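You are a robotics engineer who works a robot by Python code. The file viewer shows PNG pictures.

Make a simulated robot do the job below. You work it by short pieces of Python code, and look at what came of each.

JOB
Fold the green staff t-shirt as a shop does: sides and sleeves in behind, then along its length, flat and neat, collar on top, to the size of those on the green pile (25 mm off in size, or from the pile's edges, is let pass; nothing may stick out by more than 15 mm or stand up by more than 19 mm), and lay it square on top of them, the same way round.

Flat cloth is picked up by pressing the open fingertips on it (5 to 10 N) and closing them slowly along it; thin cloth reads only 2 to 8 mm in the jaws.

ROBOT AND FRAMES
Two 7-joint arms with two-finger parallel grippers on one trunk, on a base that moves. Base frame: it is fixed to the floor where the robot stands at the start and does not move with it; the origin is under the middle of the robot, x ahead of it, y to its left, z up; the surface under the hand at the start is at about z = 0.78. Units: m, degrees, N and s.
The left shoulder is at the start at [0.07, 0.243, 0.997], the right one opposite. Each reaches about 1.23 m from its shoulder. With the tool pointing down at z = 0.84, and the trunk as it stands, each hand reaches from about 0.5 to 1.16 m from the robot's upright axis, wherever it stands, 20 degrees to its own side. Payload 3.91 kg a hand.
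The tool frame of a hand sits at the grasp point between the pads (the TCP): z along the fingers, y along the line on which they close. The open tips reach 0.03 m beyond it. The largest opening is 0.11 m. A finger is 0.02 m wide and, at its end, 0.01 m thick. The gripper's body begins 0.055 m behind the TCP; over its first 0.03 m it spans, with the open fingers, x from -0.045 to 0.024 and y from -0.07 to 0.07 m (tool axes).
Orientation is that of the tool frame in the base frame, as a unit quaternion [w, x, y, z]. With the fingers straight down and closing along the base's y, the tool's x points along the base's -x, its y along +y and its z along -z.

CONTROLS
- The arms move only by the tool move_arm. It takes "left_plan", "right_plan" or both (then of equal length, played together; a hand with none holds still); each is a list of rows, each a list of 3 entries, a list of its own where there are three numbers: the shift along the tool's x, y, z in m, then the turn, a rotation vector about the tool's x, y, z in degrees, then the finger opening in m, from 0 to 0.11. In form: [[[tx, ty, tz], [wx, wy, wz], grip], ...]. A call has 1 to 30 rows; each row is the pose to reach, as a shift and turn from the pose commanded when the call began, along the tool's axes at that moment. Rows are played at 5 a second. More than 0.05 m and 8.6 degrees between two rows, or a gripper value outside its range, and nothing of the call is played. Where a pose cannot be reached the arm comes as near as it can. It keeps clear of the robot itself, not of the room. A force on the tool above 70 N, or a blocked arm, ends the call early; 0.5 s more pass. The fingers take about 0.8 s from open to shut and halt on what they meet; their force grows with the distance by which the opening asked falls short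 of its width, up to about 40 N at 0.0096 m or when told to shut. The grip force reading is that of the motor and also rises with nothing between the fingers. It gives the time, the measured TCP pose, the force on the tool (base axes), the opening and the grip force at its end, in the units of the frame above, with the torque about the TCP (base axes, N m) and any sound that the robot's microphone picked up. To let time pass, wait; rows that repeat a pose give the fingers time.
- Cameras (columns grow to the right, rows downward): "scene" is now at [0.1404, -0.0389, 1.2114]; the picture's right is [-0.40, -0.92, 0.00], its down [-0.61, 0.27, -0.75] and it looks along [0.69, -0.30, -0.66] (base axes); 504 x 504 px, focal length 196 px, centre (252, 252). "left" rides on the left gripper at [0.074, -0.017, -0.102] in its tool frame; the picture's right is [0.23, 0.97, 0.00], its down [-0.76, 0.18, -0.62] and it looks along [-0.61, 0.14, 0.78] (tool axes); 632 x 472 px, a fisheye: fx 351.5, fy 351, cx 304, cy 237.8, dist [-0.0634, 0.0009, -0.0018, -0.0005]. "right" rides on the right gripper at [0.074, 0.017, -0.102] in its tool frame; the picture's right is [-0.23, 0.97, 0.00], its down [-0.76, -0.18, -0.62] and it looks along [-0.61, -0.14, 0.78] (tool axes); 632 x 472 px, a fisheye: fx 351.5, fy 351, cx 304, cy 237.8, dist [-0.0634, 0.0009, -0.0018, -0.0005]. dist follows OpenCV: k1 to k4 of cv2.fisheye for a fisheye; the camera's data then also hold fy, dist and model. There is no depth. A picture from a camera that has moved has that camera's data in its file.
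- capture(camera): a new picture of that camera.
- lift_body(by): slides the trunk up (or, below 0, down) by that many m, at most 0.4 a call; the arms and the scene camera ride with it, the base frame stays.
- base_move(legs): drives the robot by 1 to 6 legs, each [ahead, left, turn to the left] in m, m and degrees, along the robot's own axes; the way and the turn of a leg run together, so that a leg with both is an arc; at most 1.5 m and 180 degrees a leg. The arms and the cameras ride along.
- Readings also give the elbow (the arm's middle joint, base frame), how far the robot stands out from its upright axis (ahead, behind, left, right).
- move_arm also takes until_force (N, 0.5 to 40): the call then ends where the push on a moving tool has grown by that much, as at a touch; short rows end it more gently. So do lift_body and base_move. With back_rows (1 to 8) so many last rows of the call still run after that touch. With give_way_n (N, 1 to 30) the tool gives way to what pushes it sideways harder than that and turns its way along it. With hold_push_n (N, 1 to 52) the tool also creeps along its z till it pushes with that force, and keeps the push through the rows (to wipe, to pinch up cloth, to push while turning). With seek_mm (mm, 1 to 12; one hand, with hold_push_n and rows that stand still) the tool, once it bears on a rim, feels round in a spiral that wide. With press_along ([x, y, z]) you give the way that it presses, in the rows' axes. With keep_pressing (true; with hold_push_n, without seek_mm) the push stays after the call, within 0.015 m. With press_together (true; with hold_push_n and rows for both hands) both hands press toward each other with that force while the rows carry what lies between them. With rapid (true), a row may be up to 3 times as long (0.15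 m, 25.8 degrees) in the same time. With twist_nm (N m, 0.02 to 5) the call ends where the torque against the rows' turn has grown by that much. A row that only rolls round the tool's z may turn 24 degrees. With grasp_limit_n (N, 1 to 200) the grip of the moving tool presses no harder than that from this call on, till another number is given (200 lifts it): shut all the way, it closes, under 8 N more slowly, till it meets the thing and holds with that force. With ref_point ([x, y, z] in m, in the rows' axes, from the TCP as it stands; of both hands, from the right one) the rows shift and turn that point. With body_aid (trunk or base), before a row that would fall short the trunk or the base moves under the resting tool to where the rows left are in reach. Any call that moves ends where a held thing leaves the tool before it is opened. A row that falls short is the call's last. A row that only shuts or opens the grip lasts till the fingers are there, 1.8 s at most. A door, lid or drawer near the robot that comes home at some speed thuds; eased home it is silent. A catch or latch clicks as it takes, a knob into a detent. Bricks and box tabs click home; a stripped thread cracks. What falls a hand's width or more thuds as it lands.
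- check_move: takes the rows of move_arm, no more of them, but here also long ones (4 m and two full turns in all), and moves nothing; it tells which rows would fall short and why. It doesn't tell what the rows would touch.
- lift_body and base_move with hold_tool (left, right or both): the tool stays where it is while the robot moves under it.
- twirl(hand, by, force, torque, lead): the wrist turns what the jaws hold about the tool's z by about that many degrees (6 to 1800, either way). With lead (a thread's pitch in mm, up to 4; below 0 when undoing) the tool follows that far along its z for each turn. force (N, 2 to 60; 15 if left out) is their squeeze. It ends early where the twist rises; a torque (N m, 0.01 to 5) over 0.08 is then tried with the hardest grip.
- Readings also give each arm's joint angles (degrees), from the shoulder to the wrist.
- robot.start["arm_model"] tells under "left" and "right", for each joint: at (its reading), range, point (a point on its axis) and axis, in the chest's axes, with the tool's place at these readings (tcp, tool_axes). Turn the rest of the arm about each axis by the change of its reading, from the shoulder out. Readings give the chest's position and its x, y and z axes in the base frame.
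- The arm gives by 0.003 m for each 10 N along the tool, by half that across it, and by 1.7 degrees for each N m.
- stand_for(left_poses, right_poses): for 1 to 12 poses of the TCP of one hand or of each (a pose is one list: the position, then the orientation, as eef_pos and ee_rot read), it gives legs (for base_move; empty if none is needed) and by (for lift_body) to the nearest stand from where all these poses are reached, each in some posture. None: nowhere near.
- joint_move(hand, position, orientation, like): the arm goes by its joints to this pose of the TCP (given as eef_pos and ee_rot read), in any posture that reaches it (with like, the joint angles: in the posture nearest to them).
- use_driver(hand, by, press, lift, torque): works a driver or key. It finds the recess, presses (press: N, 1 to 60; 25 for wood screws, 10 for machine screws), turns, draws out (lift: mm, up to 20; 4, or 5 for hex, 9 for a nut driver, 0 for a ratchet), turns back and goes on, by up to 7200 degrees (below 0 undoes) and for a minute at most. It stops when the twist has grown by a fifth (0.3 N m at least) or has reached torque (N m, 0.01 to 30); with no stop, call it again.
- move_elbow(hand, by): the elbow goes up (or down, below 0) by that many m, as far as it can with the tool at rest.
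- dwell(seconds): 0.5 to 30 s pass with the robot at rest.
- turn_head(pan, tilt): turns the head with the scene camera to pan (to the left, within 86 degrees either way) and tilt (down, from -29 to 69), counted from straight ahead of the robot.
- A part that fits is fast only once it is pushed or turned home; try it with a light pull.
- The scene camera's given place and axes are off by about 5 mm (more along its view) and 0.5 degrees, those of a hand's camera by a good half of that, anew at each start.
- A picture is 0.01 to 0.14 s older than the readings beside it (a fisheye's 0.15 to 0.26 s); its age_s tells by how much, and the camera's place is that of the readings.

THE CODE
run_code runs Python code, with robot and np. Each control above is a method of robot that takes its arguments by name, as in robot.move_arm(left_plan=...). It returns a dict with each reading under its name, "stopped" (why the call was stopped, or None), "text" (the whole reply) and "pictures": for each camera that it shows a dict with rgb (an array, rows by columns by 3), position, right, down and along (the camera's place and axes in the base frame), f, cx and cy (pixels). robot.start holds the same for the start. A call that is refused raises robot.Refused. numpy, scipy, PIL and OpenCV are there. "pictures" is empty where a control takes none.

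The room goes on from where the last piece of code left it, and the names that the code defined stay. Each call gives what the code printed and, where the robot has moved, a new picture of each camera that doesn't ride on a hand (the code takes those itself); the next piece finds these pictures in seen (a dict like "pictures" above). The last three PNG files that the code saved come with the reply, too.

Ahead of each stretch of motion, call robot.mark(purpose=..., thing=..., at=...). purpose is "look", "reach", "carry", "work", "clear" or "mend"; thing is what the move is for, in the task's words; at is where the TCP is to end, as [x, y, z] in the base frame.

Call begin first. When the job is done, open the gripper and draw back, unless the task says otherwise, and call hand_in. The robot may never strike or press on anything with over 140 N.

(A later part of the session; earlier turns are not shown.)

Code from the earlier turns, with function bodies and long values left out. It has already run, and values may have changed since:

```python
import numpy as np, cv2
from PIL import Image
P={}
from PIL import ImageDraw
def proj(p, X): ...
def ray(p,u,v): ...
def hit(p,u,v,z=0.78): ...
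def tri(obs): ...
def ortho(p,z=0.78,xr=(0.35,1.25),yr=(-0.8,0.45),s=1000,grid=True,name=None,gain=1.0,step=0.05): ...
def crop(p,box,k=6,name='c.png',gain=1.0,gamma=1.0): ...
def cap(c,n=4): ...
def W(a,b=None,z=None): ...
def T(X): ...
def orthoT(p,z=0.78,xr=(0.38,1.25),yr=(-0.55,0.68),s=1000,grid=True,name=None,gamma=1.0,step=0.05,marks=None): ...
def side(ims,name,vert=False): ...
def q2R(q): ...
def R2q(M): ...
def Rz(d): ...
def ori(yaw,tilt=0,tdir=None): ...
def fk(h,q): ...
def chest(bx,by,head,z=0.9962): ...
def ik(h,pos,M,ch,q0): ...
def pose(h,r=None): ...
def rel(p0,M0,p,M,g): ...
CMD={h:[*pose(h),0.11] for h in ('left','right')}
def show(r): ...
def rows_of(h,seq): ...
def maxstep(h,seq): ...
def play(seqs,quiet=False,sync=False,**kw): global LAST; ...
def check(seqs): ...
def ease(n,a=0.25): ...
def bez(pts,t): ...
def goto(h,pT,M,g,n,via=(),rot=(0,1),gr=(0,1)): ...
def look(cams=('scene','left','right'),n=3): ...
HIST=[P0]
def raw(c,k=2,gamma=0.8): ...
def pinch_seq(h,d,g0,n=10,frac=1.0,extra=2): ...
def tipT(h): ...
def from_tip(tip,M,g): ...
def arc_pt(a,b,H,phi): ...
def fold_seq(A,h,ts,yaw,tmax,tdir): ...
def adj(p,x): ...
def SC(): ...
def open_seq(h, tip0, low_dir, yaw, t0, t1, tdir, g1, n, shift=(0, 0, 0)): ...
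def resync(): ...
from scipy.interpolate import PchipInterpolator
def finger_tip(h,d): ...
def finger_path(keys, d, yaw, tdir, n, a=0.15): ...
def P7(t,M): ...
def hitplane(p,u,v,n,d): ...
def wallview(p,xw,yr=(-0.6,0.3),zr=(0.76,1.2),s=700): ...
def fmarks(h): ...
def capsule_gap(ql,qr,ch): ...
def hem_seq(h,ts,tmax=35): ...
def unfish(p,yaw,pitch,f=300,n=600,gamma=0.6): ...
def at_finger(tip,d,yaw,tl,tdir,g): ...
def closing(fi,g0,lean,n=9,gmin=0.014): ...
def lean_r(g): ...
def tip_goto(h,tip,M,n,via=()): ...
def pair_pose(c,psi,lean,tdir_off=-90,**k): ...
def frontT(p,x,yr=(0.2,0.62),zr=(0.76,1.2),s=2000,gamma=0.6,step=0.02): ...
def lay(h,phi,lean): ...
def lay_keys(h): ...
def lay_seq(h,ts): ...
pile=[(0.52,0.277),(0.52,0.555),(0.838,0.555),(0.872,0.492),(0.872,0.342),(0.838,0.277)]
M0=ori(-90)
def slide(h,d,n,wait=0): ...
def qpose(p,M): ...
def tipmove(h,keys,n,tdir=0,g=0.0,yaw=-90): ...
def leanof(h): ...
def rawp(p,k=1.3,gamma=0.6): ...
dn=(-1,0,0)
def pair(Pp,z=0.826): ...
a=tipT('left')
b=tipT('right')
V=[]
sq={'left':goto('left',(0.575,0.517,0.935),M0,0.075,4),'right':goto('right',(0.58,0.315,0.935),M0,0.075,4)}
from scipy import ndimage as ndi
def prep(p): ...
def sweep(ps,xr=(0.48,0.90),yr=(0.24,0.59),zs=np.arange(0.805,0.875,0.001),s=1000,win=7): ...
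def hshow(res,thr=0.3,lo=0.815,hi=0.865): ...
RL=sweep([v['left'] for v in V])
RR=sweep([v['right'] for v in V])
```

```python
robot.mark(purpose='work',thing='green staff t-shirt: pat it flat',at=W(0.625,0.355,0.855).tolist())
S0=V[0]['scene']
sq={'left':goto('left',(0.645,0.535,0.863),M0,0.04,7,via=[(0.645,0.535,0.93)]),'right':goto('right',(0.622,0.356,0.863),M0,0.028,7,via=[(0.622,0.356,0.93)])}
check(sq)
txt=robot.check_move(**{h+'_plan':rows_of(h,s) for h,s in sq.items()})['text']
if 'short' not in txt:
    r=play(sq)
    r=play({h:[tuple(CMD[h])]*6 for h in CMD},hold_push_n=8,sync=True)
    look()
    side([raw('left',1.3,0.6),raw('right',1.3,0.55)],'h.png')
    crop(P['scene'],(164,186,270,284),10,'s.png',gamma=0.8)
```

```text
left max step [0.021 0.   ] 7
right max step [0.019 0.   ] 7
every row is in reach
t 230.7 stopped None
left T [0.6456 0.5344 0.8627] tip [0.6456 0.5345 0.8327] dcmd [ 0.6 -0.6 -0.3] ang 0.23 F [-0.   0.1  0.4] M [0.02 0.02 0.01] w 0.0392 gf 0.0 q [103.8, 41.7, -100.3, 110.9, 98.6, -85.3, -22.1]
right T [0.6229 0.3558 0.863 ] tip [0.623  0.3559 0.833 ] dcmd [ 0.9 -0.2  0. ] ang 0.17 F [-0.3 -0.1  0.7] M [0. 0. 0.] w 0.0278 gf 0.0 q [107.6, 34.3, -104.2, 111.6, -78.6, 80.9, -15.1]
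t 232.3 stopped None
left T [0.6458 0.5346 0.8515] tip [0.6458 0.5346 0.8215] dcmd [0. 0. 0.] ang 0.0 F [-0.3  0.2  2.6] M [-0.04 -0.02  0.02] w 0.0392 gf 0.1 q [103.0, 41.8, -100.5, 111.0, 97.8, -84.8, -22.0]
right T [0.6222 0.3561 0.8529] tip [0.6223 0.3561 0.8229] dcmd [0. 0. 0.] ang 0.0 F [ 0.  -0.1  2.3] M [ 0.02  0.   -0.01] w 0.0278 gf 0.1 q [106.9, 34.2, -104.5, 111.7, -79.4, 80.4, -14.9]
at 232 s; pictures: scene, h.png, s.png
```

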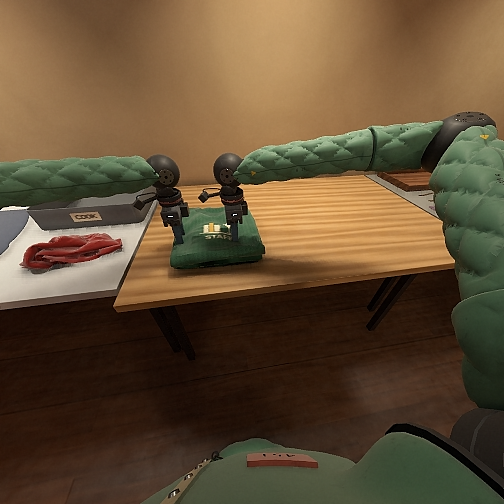

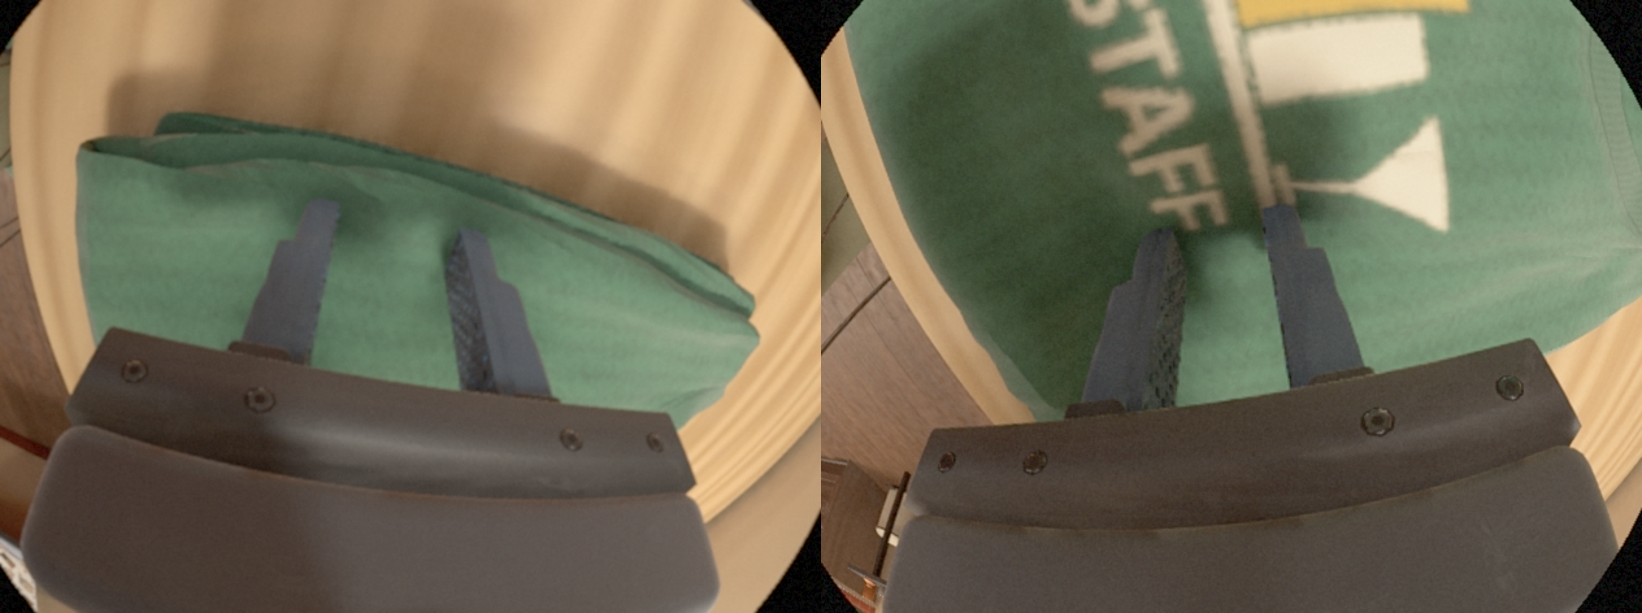

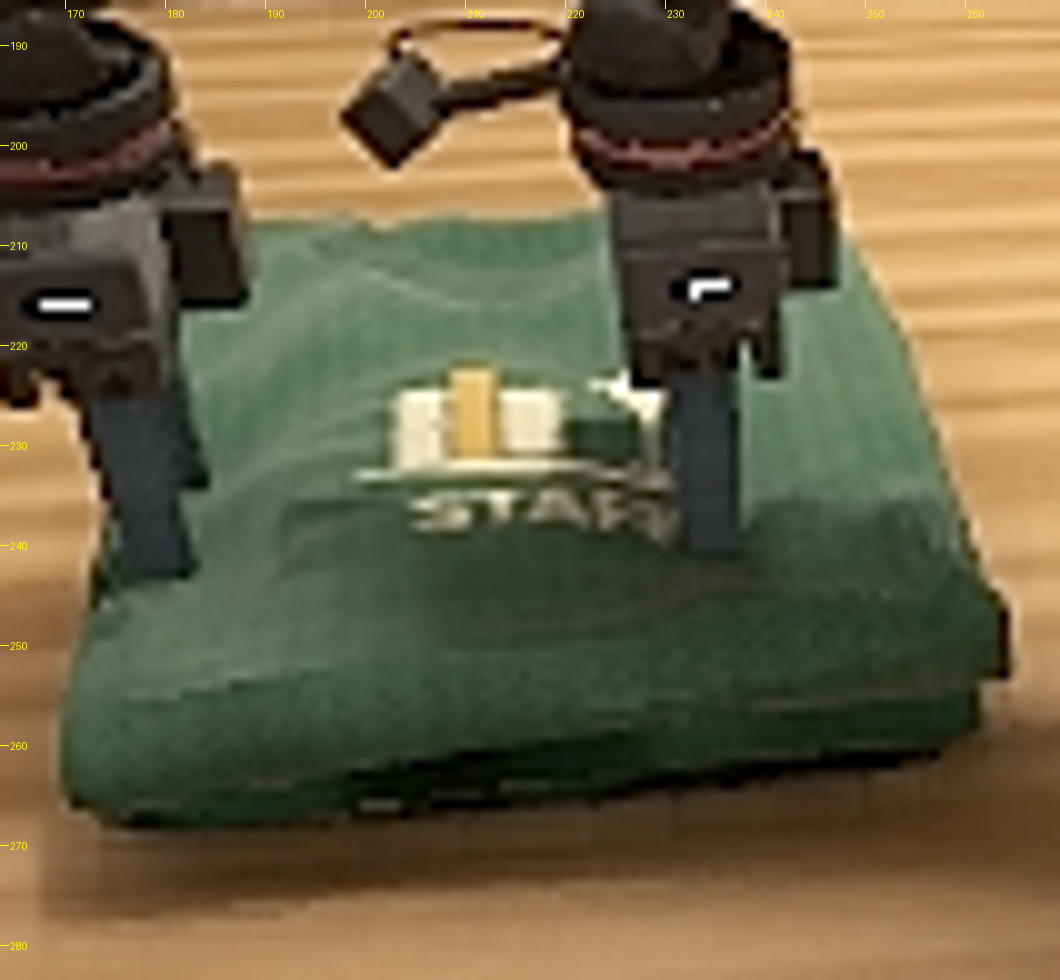

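```python
r=play({h:[tuple(CMD[h])]*5 for h in CMD},hold_push_n=8,sync=True)
V2=[]
robot.mark(purpose='work',thing='green staff t-shirt: pat its fold flat',at=W(0.56,0.33,0.925).tolist())
sq={'left':goto('left',(0.635,0.533,0.925),M0,0.04,4,via=[(0.645,0.535,0.91)]),'right':goto('right',(0.615,0.352,0.925),M0,0.028,4,via=[(0.622,0.356,0.91)])}
r=play(sq,quiet=True); look(); V2.append(dict(P))
sq={'left':goto('left',(0.565,0.53,0.925),M0,0.03,3),'right':goto('right',(0.56,0.34,0.925),M0,0.022,3)}
r=play(sq); look(); V2.append(dict(P))
RL2=sweep([v['left'] for v in V2]); RR2=sweep([v['right'] for v in V2])
side([hshow(RL2),hshow(RR2)],'hm.png')
side([crop(V[2]['scene'],(164,196,270,274),8,'c.png',gamma=0.8),crop(P['scene'],(164,196,270,274),8,'c.png',gamma=0.8)],'s.png')
side([raw('left',1.3,0.6),raw('right',1.3,0.55)],'h.png')
side([hshow(RL2),hshow(RR2)],'hm.png')
```

```text
t 233.8 stopped None
left T [0.6453 0.5348 0.8475] tip [0.6454 0.5348 0.8175] dcmd [0. 0. 0.] ang 0.0 F [-0.2 -0.2  5.4] M [-0.07 -0.05  0.03] w 0.0392 gf 0.1 q [102.7, 41.8, -100.6, 111.1, 97.4, -84.5, -21.9]
right T [0.6221 0.3556 0.8487] tip [0.6221 0.3556 0.8187] dcmd [0. 0. 0.] ang 0.0 F [0.4 0.6 5.2] M [ 0.02  0.   -0.01] w 0.0278 gf 0.0 q [106.6, 34.3, -104.6, 111.8, -79.7, 80.1, -14.8]
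t 236.1 stopped None
left T [0.5652 0.53   0.9235] tip [0.5652 0.5301 0.8935] dcmd [ 0.2  0.  -1.5] ang 0.17 F [ 0.2  0.1 -0.1] M [-0.01  0.04  0.01] w 0.03 gf 0.0 q [108.3, 44.6, -97.1, 120.1, 103.8, -88.5, -15.8]
right T [0.5608 0.3401 0.9237] tip [0.5609 0.3401 0.8937] dcmd [ 0.8  0.1 -1.3] ang 0.17 F [0.2 0.  0.2] M [-0.05  0.03  0.  ] w 0.0237 gf 0.1 q [111.9, 38.0, -100.9, 118.9, -74.2, 84.2, -11.2]
at 236 s; pictures: scene, s.png, h.png, hm.png
```

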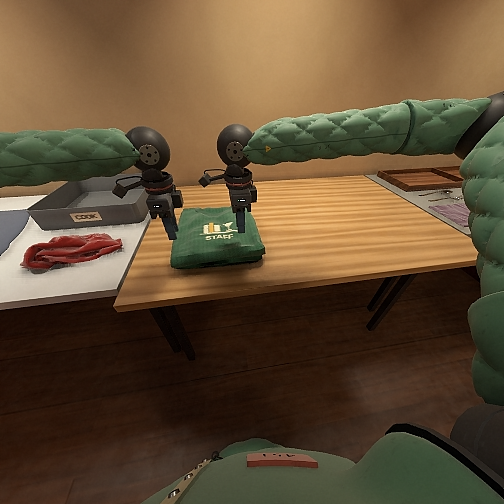

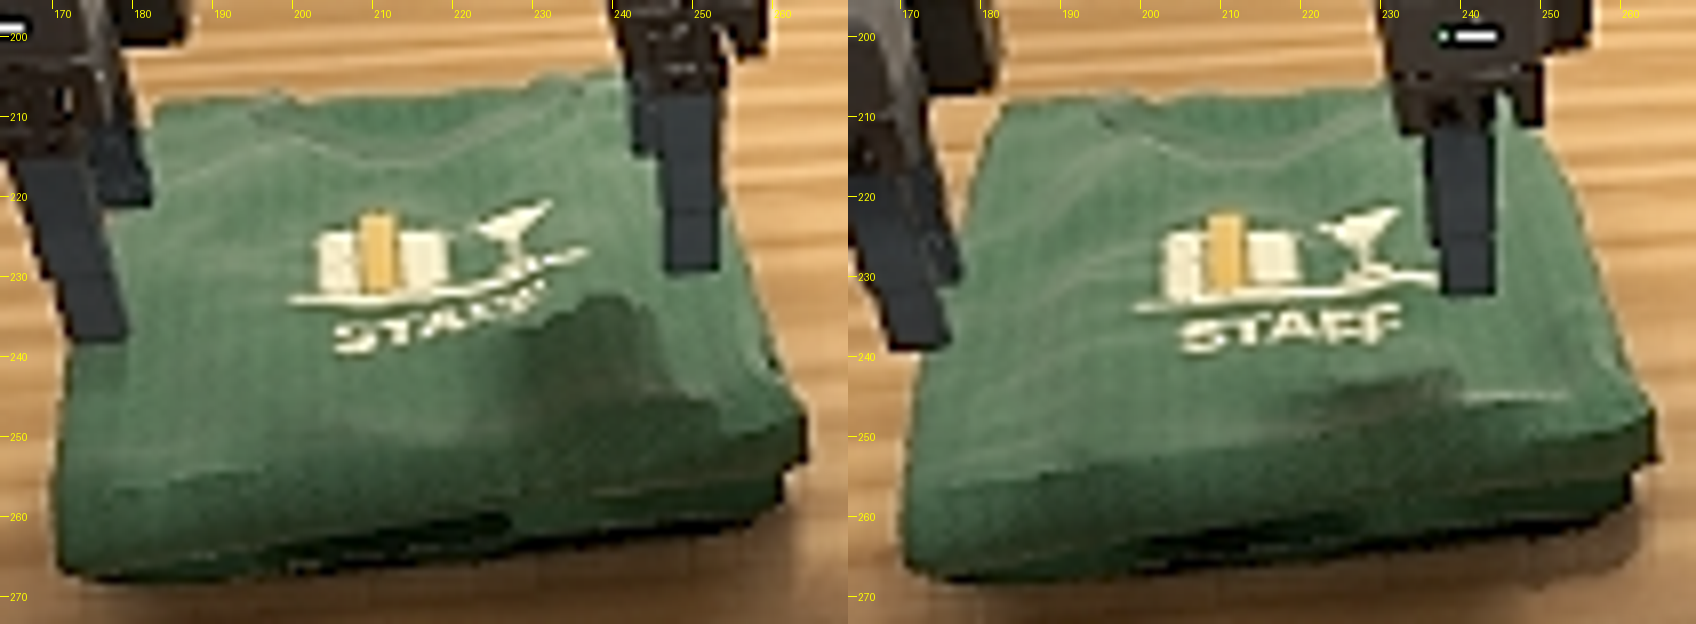

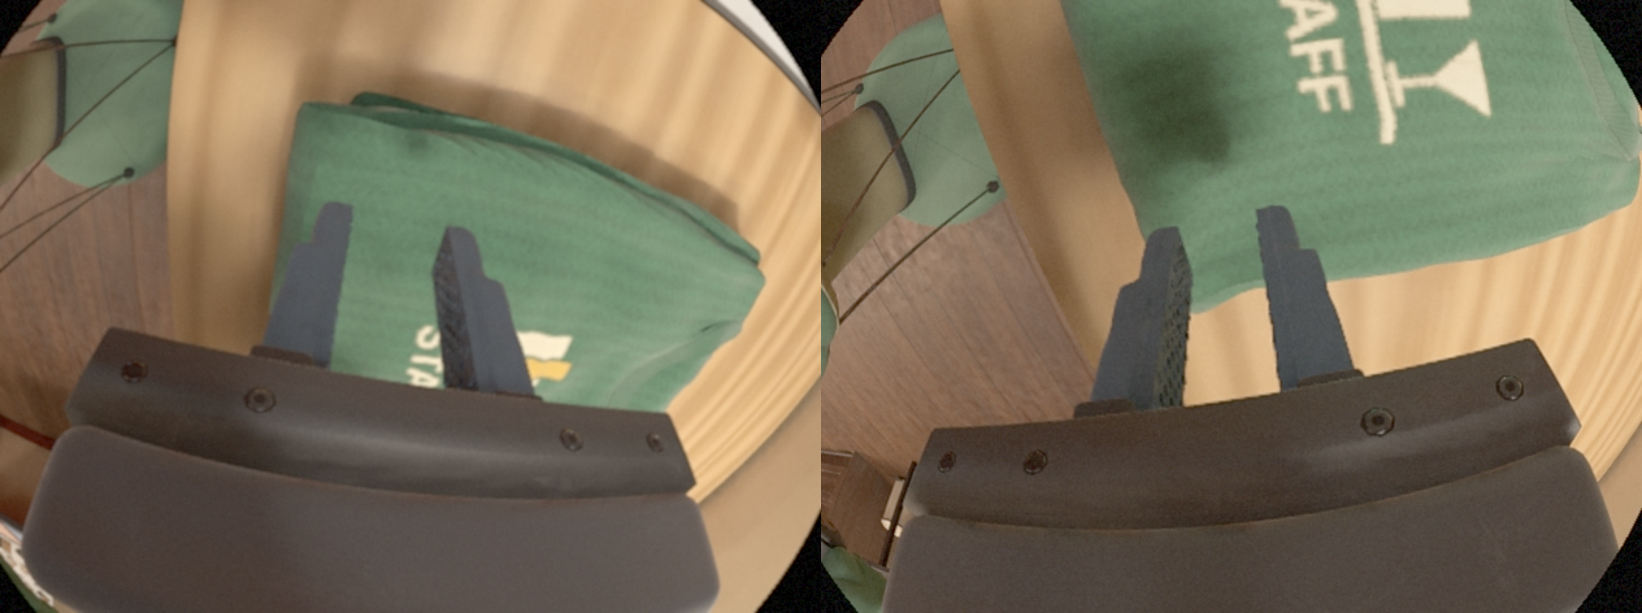

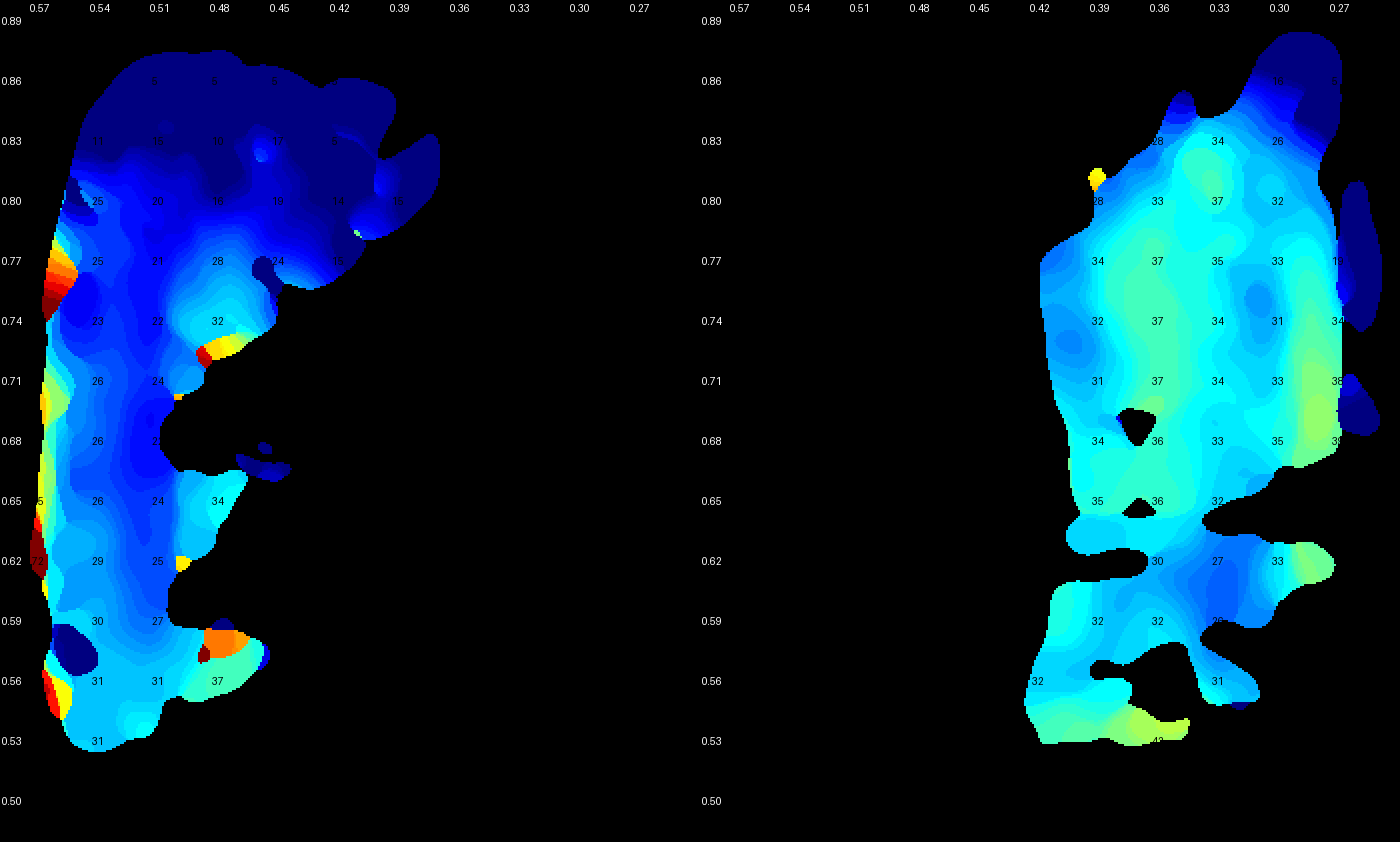

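```python
def pat(h,x,y,z,g,n=6,hold=2,top=0.862):
    p0=tipT(h); g0=CMD[h][2]
    if p0[2]>top: keys=[(0,*p0,g0),(0.5,x,y,top-0.005,g),(1,x,y,z,g)]
    else: keys=[(0,*p0,g0),(0.27,p0[0]+0.08*(x-p0[0]),p0[1]+0.08*(y-p0[1]),top-0.006,g0),(0.5,(p0[0]+x)/2,(p0[1]+y)/2,top,(g0+g)/2),(0.73,x-0.04*(x-p0[0]),y-0.04*(y-p0[1]),top-0.008,g),(1,x,y,z,g)]
    k=np.array(keys,float); f=PchipInterpolator(k[:,0],k[:,1:]); out=[]
    for t in np.arange(1,n+1)/n:
        v=f(t); out.append(from_tip(v[:3],M0,float(v[3])))
    return out+[out[-1]]*hold
def dopat(L,R,n):
    sq={}
    if L: sq['left']=pat('left',*L,n=n)
    if R: sq['right']=pat('right',*R,n=n)
    txt=robot.check_move(**{h+'_plan':rows_of(h,s) for h,s in sq.items()})['text']
    if 'short' in txt or max(maxstep(h,s)[0] for h,s in sq.items())>0.049: print(txt,[maxstep(h,s) for h,s in sq.items()]); return False
    r=play(sq,quiet=True)
    print([(h,np.round(tipT(h),3),r[h+'_contact_force']) for h in sq],r['stopped']); return r['stopped'] is None
robot.mark(purpose='work',thing='green staff t-shirt: pat its fold flat',at=W(0.553,0.35,0.849).tolist())
ok=dopat((0.553,0.525,0.817,0.016),(0.553,0.350,0.819,0.016),5)
if ok:
    robot.mark(purpose='work',thing='green staff t-shirt: pat its fold flat',at=W(0.556,0.298,0.847).tolist())
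    ok=dopat((0.553,0.472,0.818,0.016),(0.556,0.298,0.816,0.016),8)
look()
side([raw('left',1.3,0.6),raw('right',1.3,0.55)],'h.png')
crop(P['scene'],(164,186,270,284),10,'s.png',gamma=0.8)
```

```text
[('left', array([0.553, 0.525, 0.817]), [-0.2, -0.1, 1.6]), ('right', array([0.553, 0.35 , 0.819]), [0.1, 0.7, 1.7])] None
[('left', array([0.553, 0.472, 0.818]), [-0.1, -0.1, 1.7]), ('right', array([0.556, 0.298, 0.816]), [0.3, -0.4, 1.7])] None
at 240 s; pictures: scene, h.png, s.png
```

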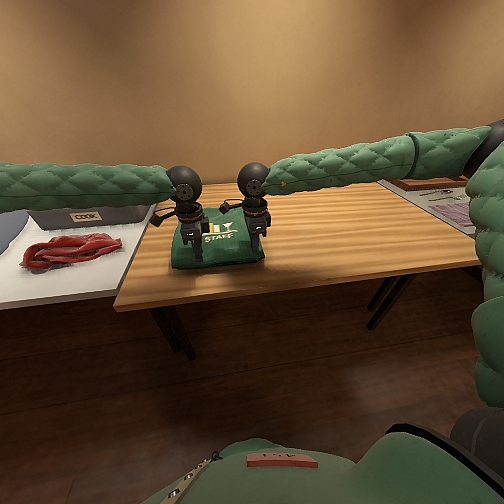

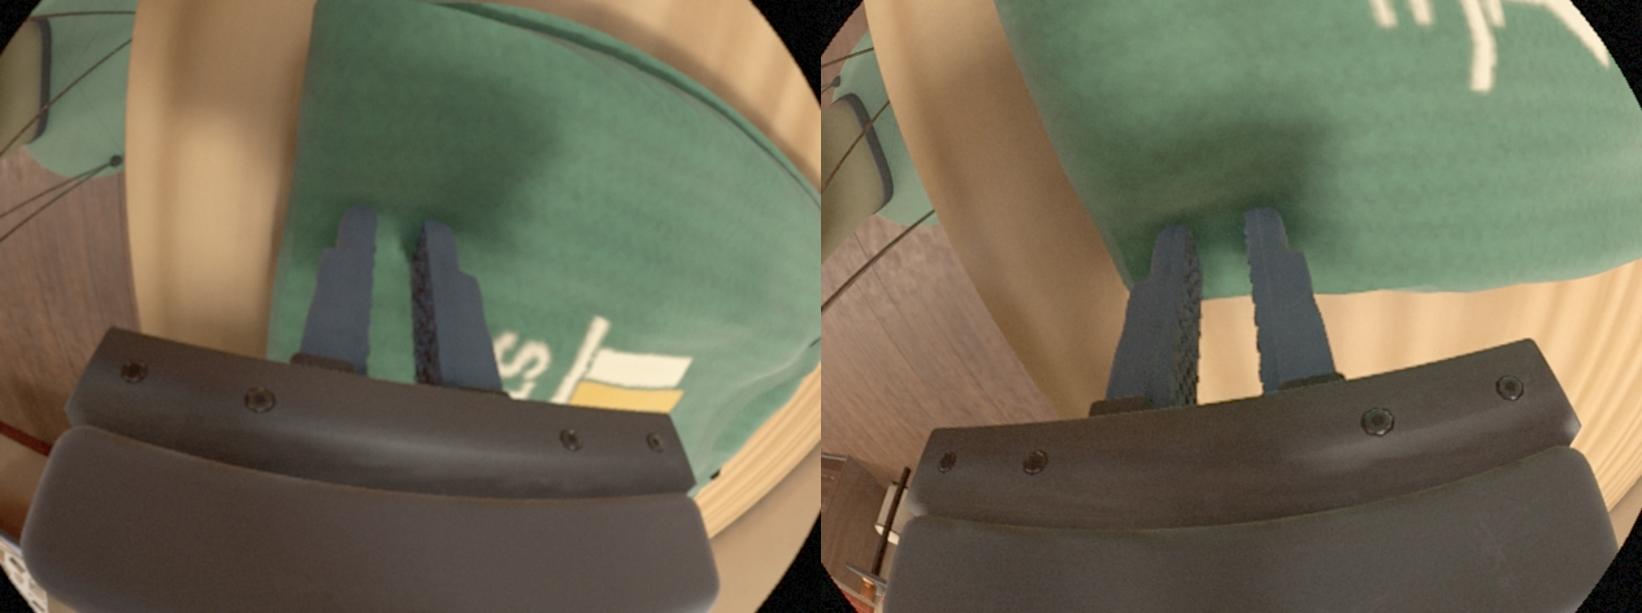

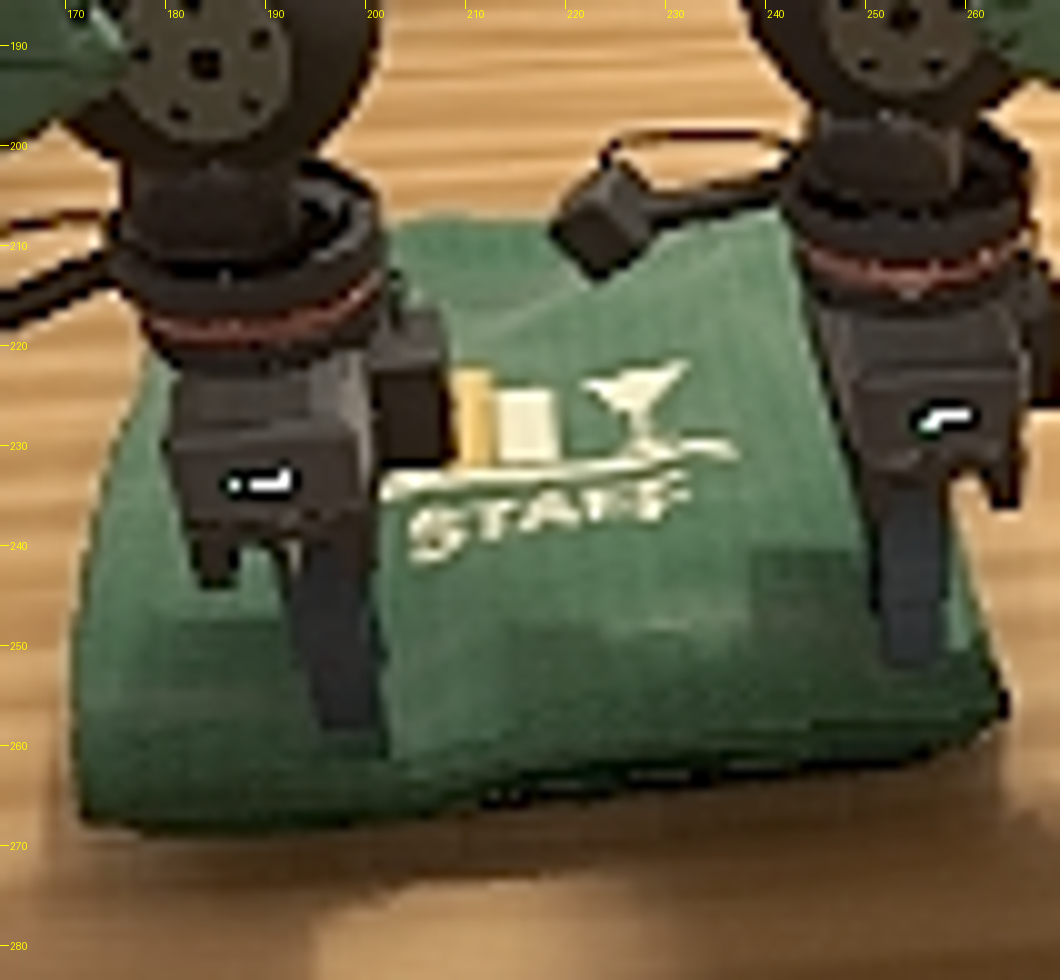

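```python
robot.mark(purpose='work',thing='green staff t-shirt: pat it flat',at=W(0.70,0.294,0.848).tolist())
ok=dopat((0.553,0.412,0.818,0.016),(0.70,0.294,0.818,0.055),10)
if ok:
    robot.mark(purpose='work',thing='green staff t-shirt: pat it flat',at=W(0.775,0.352,0.85).tolist())
    ok=dopat((0.69,0.49,0.820,0.075),(0.79,0.345,0.820,0.055),10)
if ok:
    V3=[]
    robot.mark(purpose='clear',thing='green staff t-shirt',at=W(0.60,0.30,0.96).tolist())
    sq={'left':goto('left',(0.70,0.51,0.955),M0,0.09,6,via=[(0.69,0.49,0.93)]),'right':goto('right',(0.78,0.335,0.955),M0,0.09,6,via=[(0.79,0.345,0.93)])}
    r=play(sq,quiet=True); look(); V3.append(dict(P))
    sq={'left':goto('left',(0.63,0.515,0.96),M0,0.09,3),'right':goto('right',(0.68,0.335,0.96),M0,0.09,3)}
    r=play(sq,quiet=True); look(); V3.append(dict(P))
    sq={'left':goto('left',(0.55,0.52,0.965),M0,0.09,3),'right':goto('right',(0.57,0.335,0.965),M0,0.09,3)}
    r=play(sq); look(); V3.append(dict(P))
    RL3=sweep([v['left'] for v in V3]); RR3=sweep([v['right'] for v in V3])
    side([rawp(V3[0]['left'],1.0,0.6),rawp(V3[0]['right'],1.0,0.6),rawp(V3[2]['right'],1.0,0.6)],'h.png')
    crop(P['scene'],(164,186,270,284),10,'s.png',gamma=0.8)
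    side([hshow(RL3),hshow(RR3)],'hm.png')
```

```text
[('left', array([0.553, 0.412, 0.818]), [0.3, -0.3, 1.1]), ('right', array([0.7  , 0.294, 0.818]), [-0.2, -0.1, 2.0])] None
[('left', array([0.69, 0.49, 0.82]), [-0.2, -0.3, 2.8]), ('right', array([0.79 , 0.345, 0.82 ]), [-0.2, 0.3, 2.0])] None
t 251.4 stopped None
left T [0.5497 0.5196 0.9636] tip [0.5496 0.5196 0.9336] dcmd [-0.3 -0.4 -1.4] ang 0.26 F [-0.1  0.1 -0.1] M [0.   0.   0.01] w 0.0884 gf 0.1 q [111.1, 43.7, -95.4, 120.5, 107.5, -90.4, -14.2]
right T [0.5693 0.3353 0.9641] tip [0.5692 0.3352 0.9341] dcmd [-0.7  0.3 -0.9] ang 0.26 F [ 0.  -0.2  0.3] M [0.01 0.02 0.  ] w 0.0895 gf 0.1 q [114.4, 38.1, -99.8, 116.7, -70.8, 86.6, -13.3]
at 251 s; pictures: scene, h.png, s.png, hm.png
```

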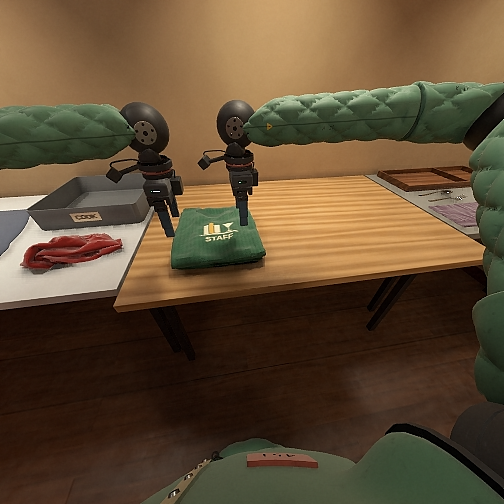

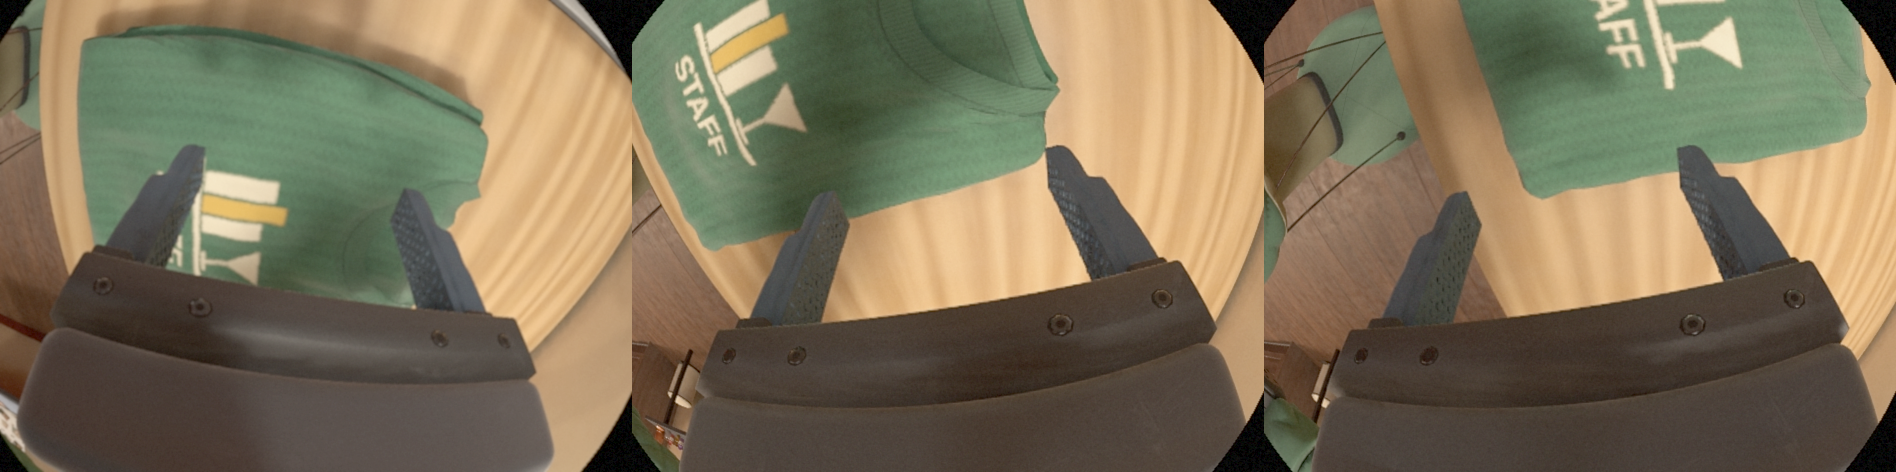

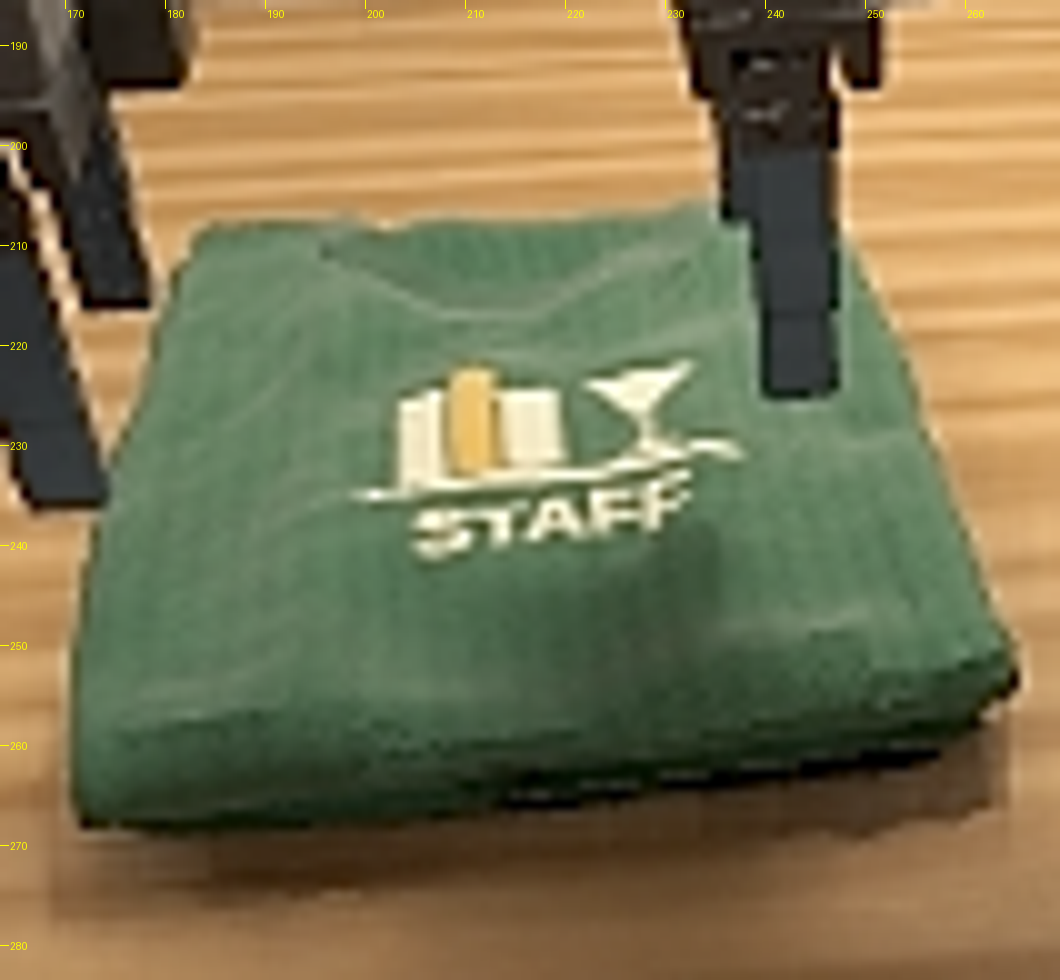

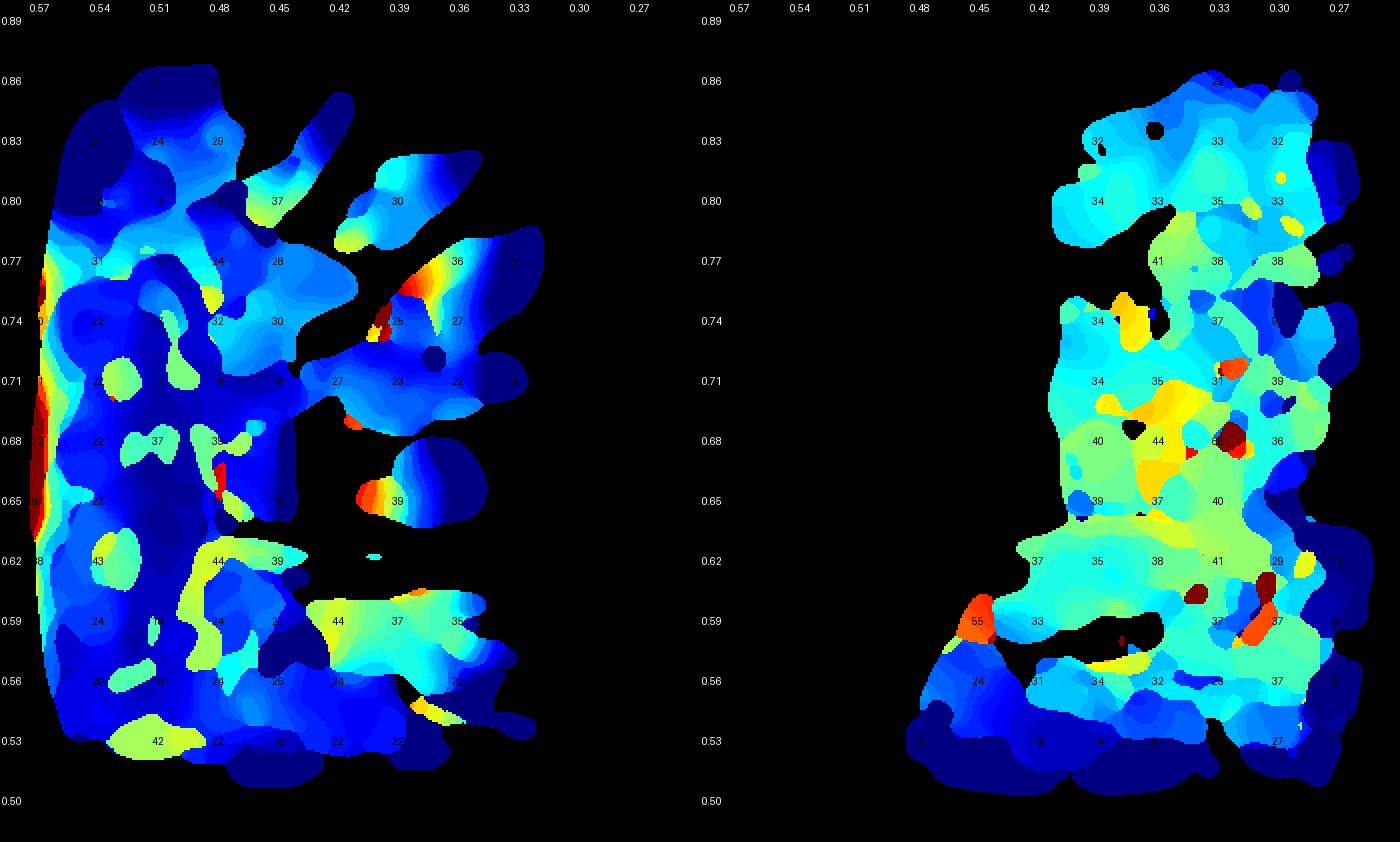

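```python
import copy
look(); V3[2]=dict(P)
def table_im(p,xr=(0.44,1.0),yr=(0.10,0.66),s=1000,z=0.78):
    xs=np.arange(xr[1],xr[0],-1/s); ys=np.arange(yr[1],yr[0],-1/s); Y,X=np.meshgrid(ys,xs)
    u,v=proj(p,W(np.stack([X,Y,np.full_like(X,z)],-1))); u=u.astype(np.float32); v=v.astype(np.float32)
    a=p['rgb'].astype(np.float32); r,g,b=[ndi.gaussian_filter(a[...,i],1) for i in range(3)]
    m=ndi.binary_erosion((r>1.2*g)&(r>90)&(g>1.15*b),iterations=6).astype(np.float32)
    lg=cv2.remap(np.log(a.mean(2)+5),u,v,cv2.INTER_LINEAR); mm=cv2.remap(m,u,v,cv2.INTER_NEAREST)
    G=lambda a,s_: cv2.GaussianBlur(a,(0,0),s_)
    hp=(G(lg*mm,1.5)/(G(mm,1.5)+1e-6)-G(lg*mm,7)/(G(mm,7)+1e-6))*mm
    return np.clip(hp,-0.03,0.03),mm
def dxfit(p,ref):
    a,ma=table_im(p); b,mb=table_im(ref); sc=[]
    ds=np.arange(-15,16)
    for k in ds:
        aa=np.roll(a,-k,0); m=np.roll(ma,-k,0)*mb
        sc.append((aa*b*m).sum()/np.sqrt((aa*aa*m).sum()*(b*b*m).sum()))
    i=int(np.argmax(sc)); i=min(max(i,1),len(ds)-2); f=0.5*(sc[i-1]-sc[i+1])/(sc[i-1]-2*sc[i]+sc[i+1])
    return (ds[i]+f)/1000,sc[i]
for nm,VV in (('V',V),('V2',V2),('V3',V3)):
    for c in ('left','right'):
        print(nm,c,[np.round(dxfit(v[c],VV[-1][c]),4).tolist() for v in VV[:-1]],[v[c].get('age_s') for v in VV])
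```

```text
V left [[-0.0031, 0.8466], [-0.0002, 0.9107]] [0.238, 0.243, 0.231]
V right [[0.0026, 0.8081], [0.0004, 0.8943]] [0.214, 0.219, 0.208]
V2 left [[-0.0046, 0.8134]] [0.223, 0.226]
V2 right [[-0.0025, 0.8983]] [0.232, 0.236]
V3 left [[-0.0013, 0.865], [0.0021, 0.9224]] [0.221, 0.242, 0.231]
V3 right [[0.0029, 0.831], [0.0043, 0.7349]] [0.231, 0.218, 0.208]
at 251 s; pictures: none, as the robot has not moved
```

```python
def fixed(VV,c):
    out=[]
    for v in VV[:-1]:
        p=dict(v[c])
        for it in range(2):
            dx,_=dxfit(p,VV[-1][c]); p['position']=(np.array(p['position'])+W(np.array([dx,0,0]))).tolist()
        print(c,dxfit(p,VV[-1][c])); out.append(p)
    return out+[VV[-1][c]]
FL=fixed(V3,'left'); FR=fixed(V3,'right')
RL3=sweep(FL,win=9); RR3=sweep(FR,win=9)
side([hshow(RL3),hshow(RR3)],'hm.png')
side([orthoT(FL[2],0.825,(0.48,0.90),(0.38,0.60),s=2200,gamma=0.6,step=0.02,marks=pile),orthoT(FR[2],0.825,(0.48,0.90),(0.23,0.45),s=2200,gamma=0.55,step=0.02,marks=pile),orthoT(FL[0],0.825,(0.48,0.90),(0.38,0.60),s=2200,gamma=0.6,step=0.02,marks=pile),orthoT(FR[0],0.825,(0.48,0.90),(0.23,0.45),s=2200,gamma=0.55,step=0.02,marks=pile)],'o.png')
```

```text
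left (np.float64(-9.01552140712738e-05), np.float32(0.88864046))
left (np.float64(7.410654425621033e-05), np.float32(0.93921924))
right (np.float64(3.5831645131111146e-05), np.float32(0.851075))
right (np.float64(1.7799802124500274e-05), np.float32(0.7646486))
at 251 s; pictures: hm.png, o.png
```

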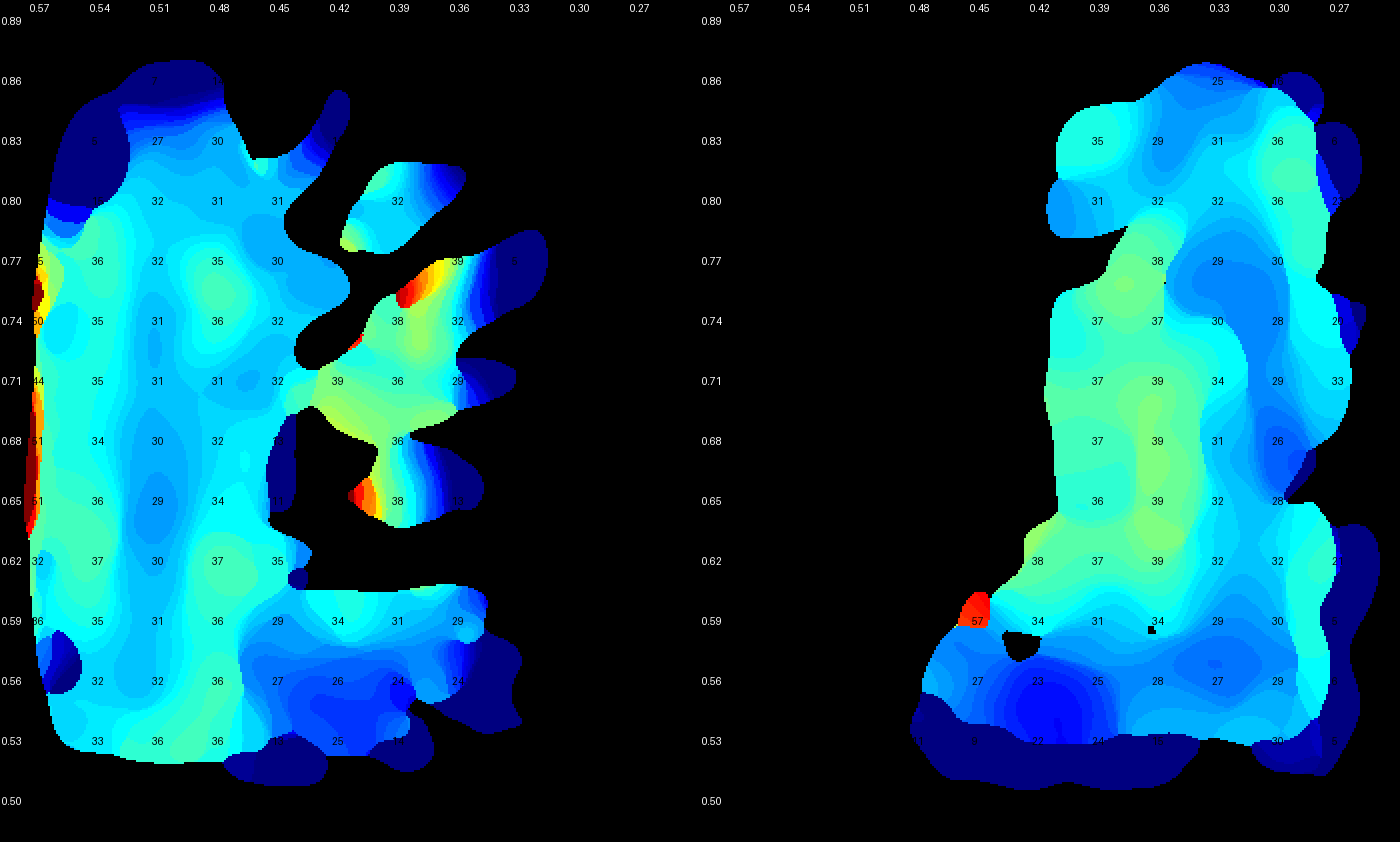

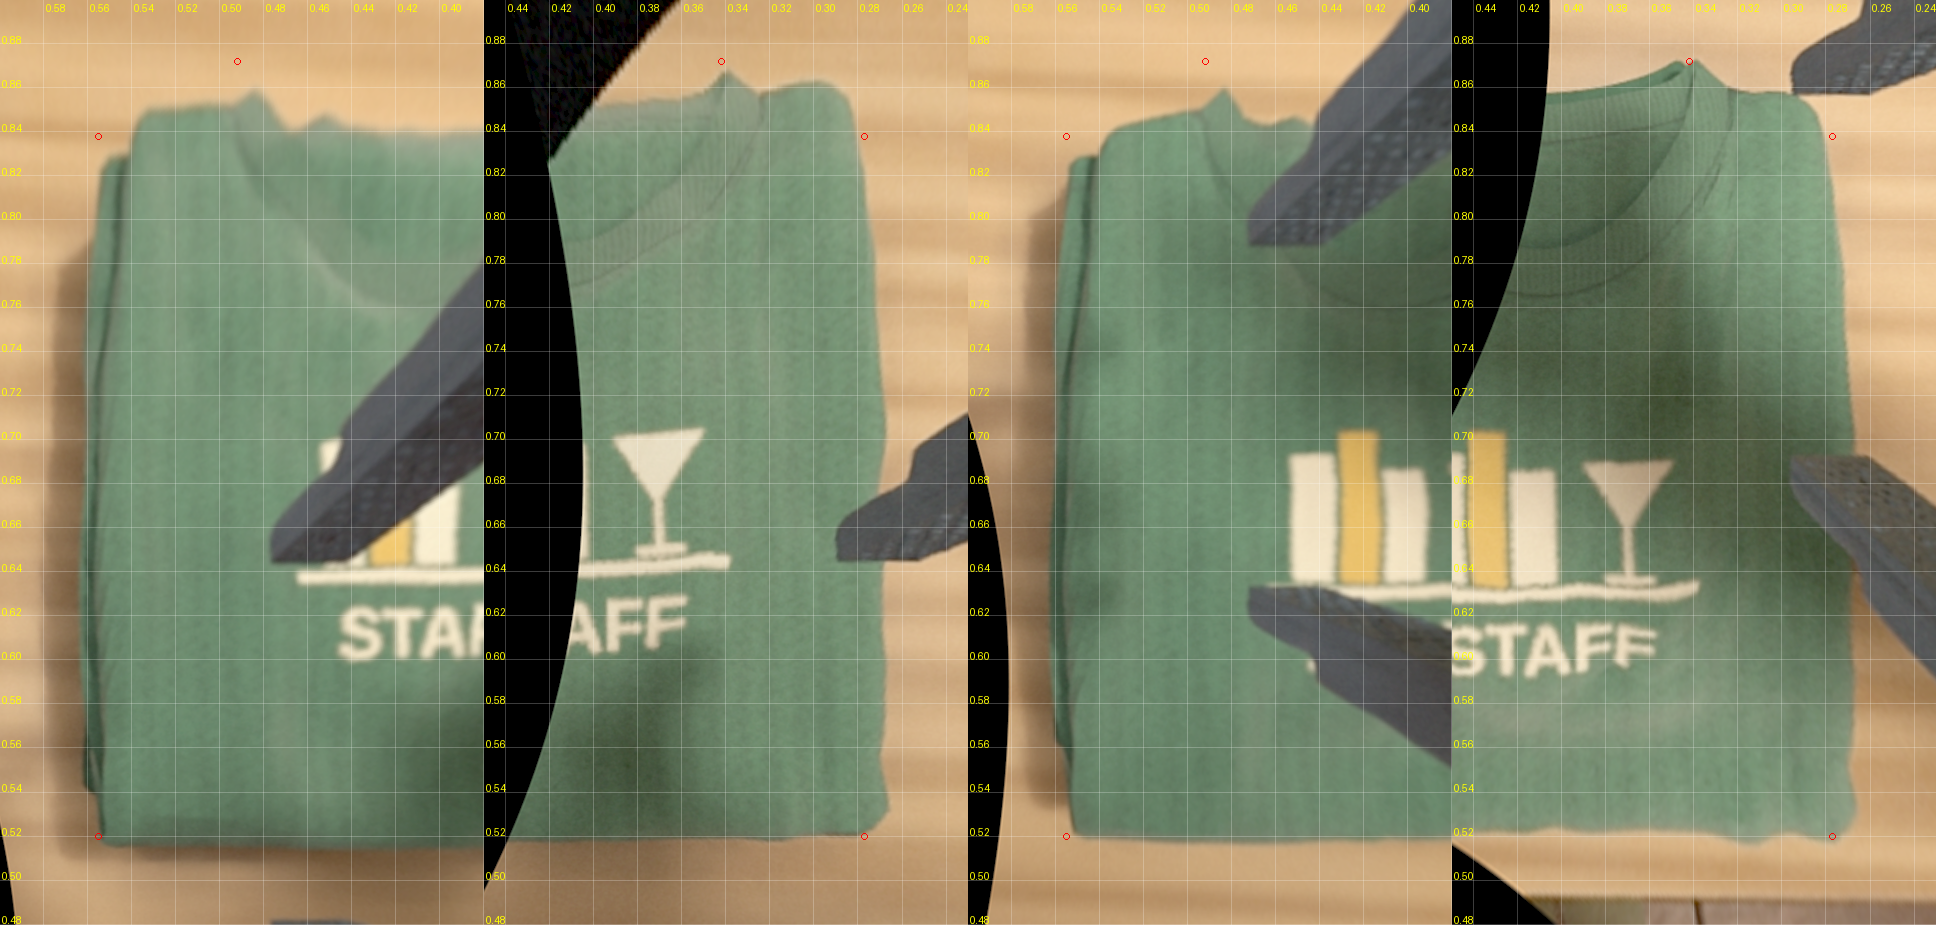

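```python
robot.mark(purpose='clear',thing='green staff t-shirt on the pile',at=W(0.55,0.16,1.04).tolist())
sq={'left':goto('left',(0.53,0.62,1.04),M0,0.11,7,via=[(0.54,0.55,1.02)]),'right':goto('right',(0.55,0.16,1.04),M0,0.11,7,via=[(0.56,0.28,1.02)])}
check(sq)
txt=robot.check_move(**{h+'_plan':rows_of(h,s) for h,s in sq.items()})['text']
if 'short' not in txt:
    r=play(sq)
    look()
    side([raw('left',1.3,0.6),raw('right',1.3,0.55)],'h.png')
    side([rawp(HIST[22]['scene'],1.7,0.8),raw('scene',1.7,0.8)],'s.png')
    side([orthoT(SC(),0.825,(0.47,0.92),(0.22,0.61),s=2000,gamma=0.7,step=0.02,marks=pile),orthoT(P['right'],0.82,(0.47,0.92),(0.22,0.42),s=2000,gamma=0.6,step=0.02,marks=pile)],'o.png')
```

```text
left max step [0.023 0.   ] 7
right max step [0.038 0.   ] 7
every row is in reach
t 254.0 stopped None
left T [0.5304 0.6195 1.0389] tip [0.5303 0.6196 1.0089] dcmd [ 0.4 -0.5 -1.1] ang 0.38 F [-0.3  0.1  0.2] M [ 0.   -0.05  0.02] w 0.1084 gf 0.0 q [116.4, 54.0, -92.5, 121.2, 112.8, -98.2, -21.9]
right T [0.5505 0.1608 1.0385] tip [0.5504 0.1608 1.0085] dcmd [ 0.5  0.8 -1.5] ang 0.25 F [ 0.1 -0.2  0.3] M [-0.01  0.03 -0.01] w 0.1088 gf 0.1 q [119.7, 56.1, -97.5, 119.1, -67.3, 96.9, -26.5]
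at 254 s; pictures: scene, h.png, s.png, o.png
```

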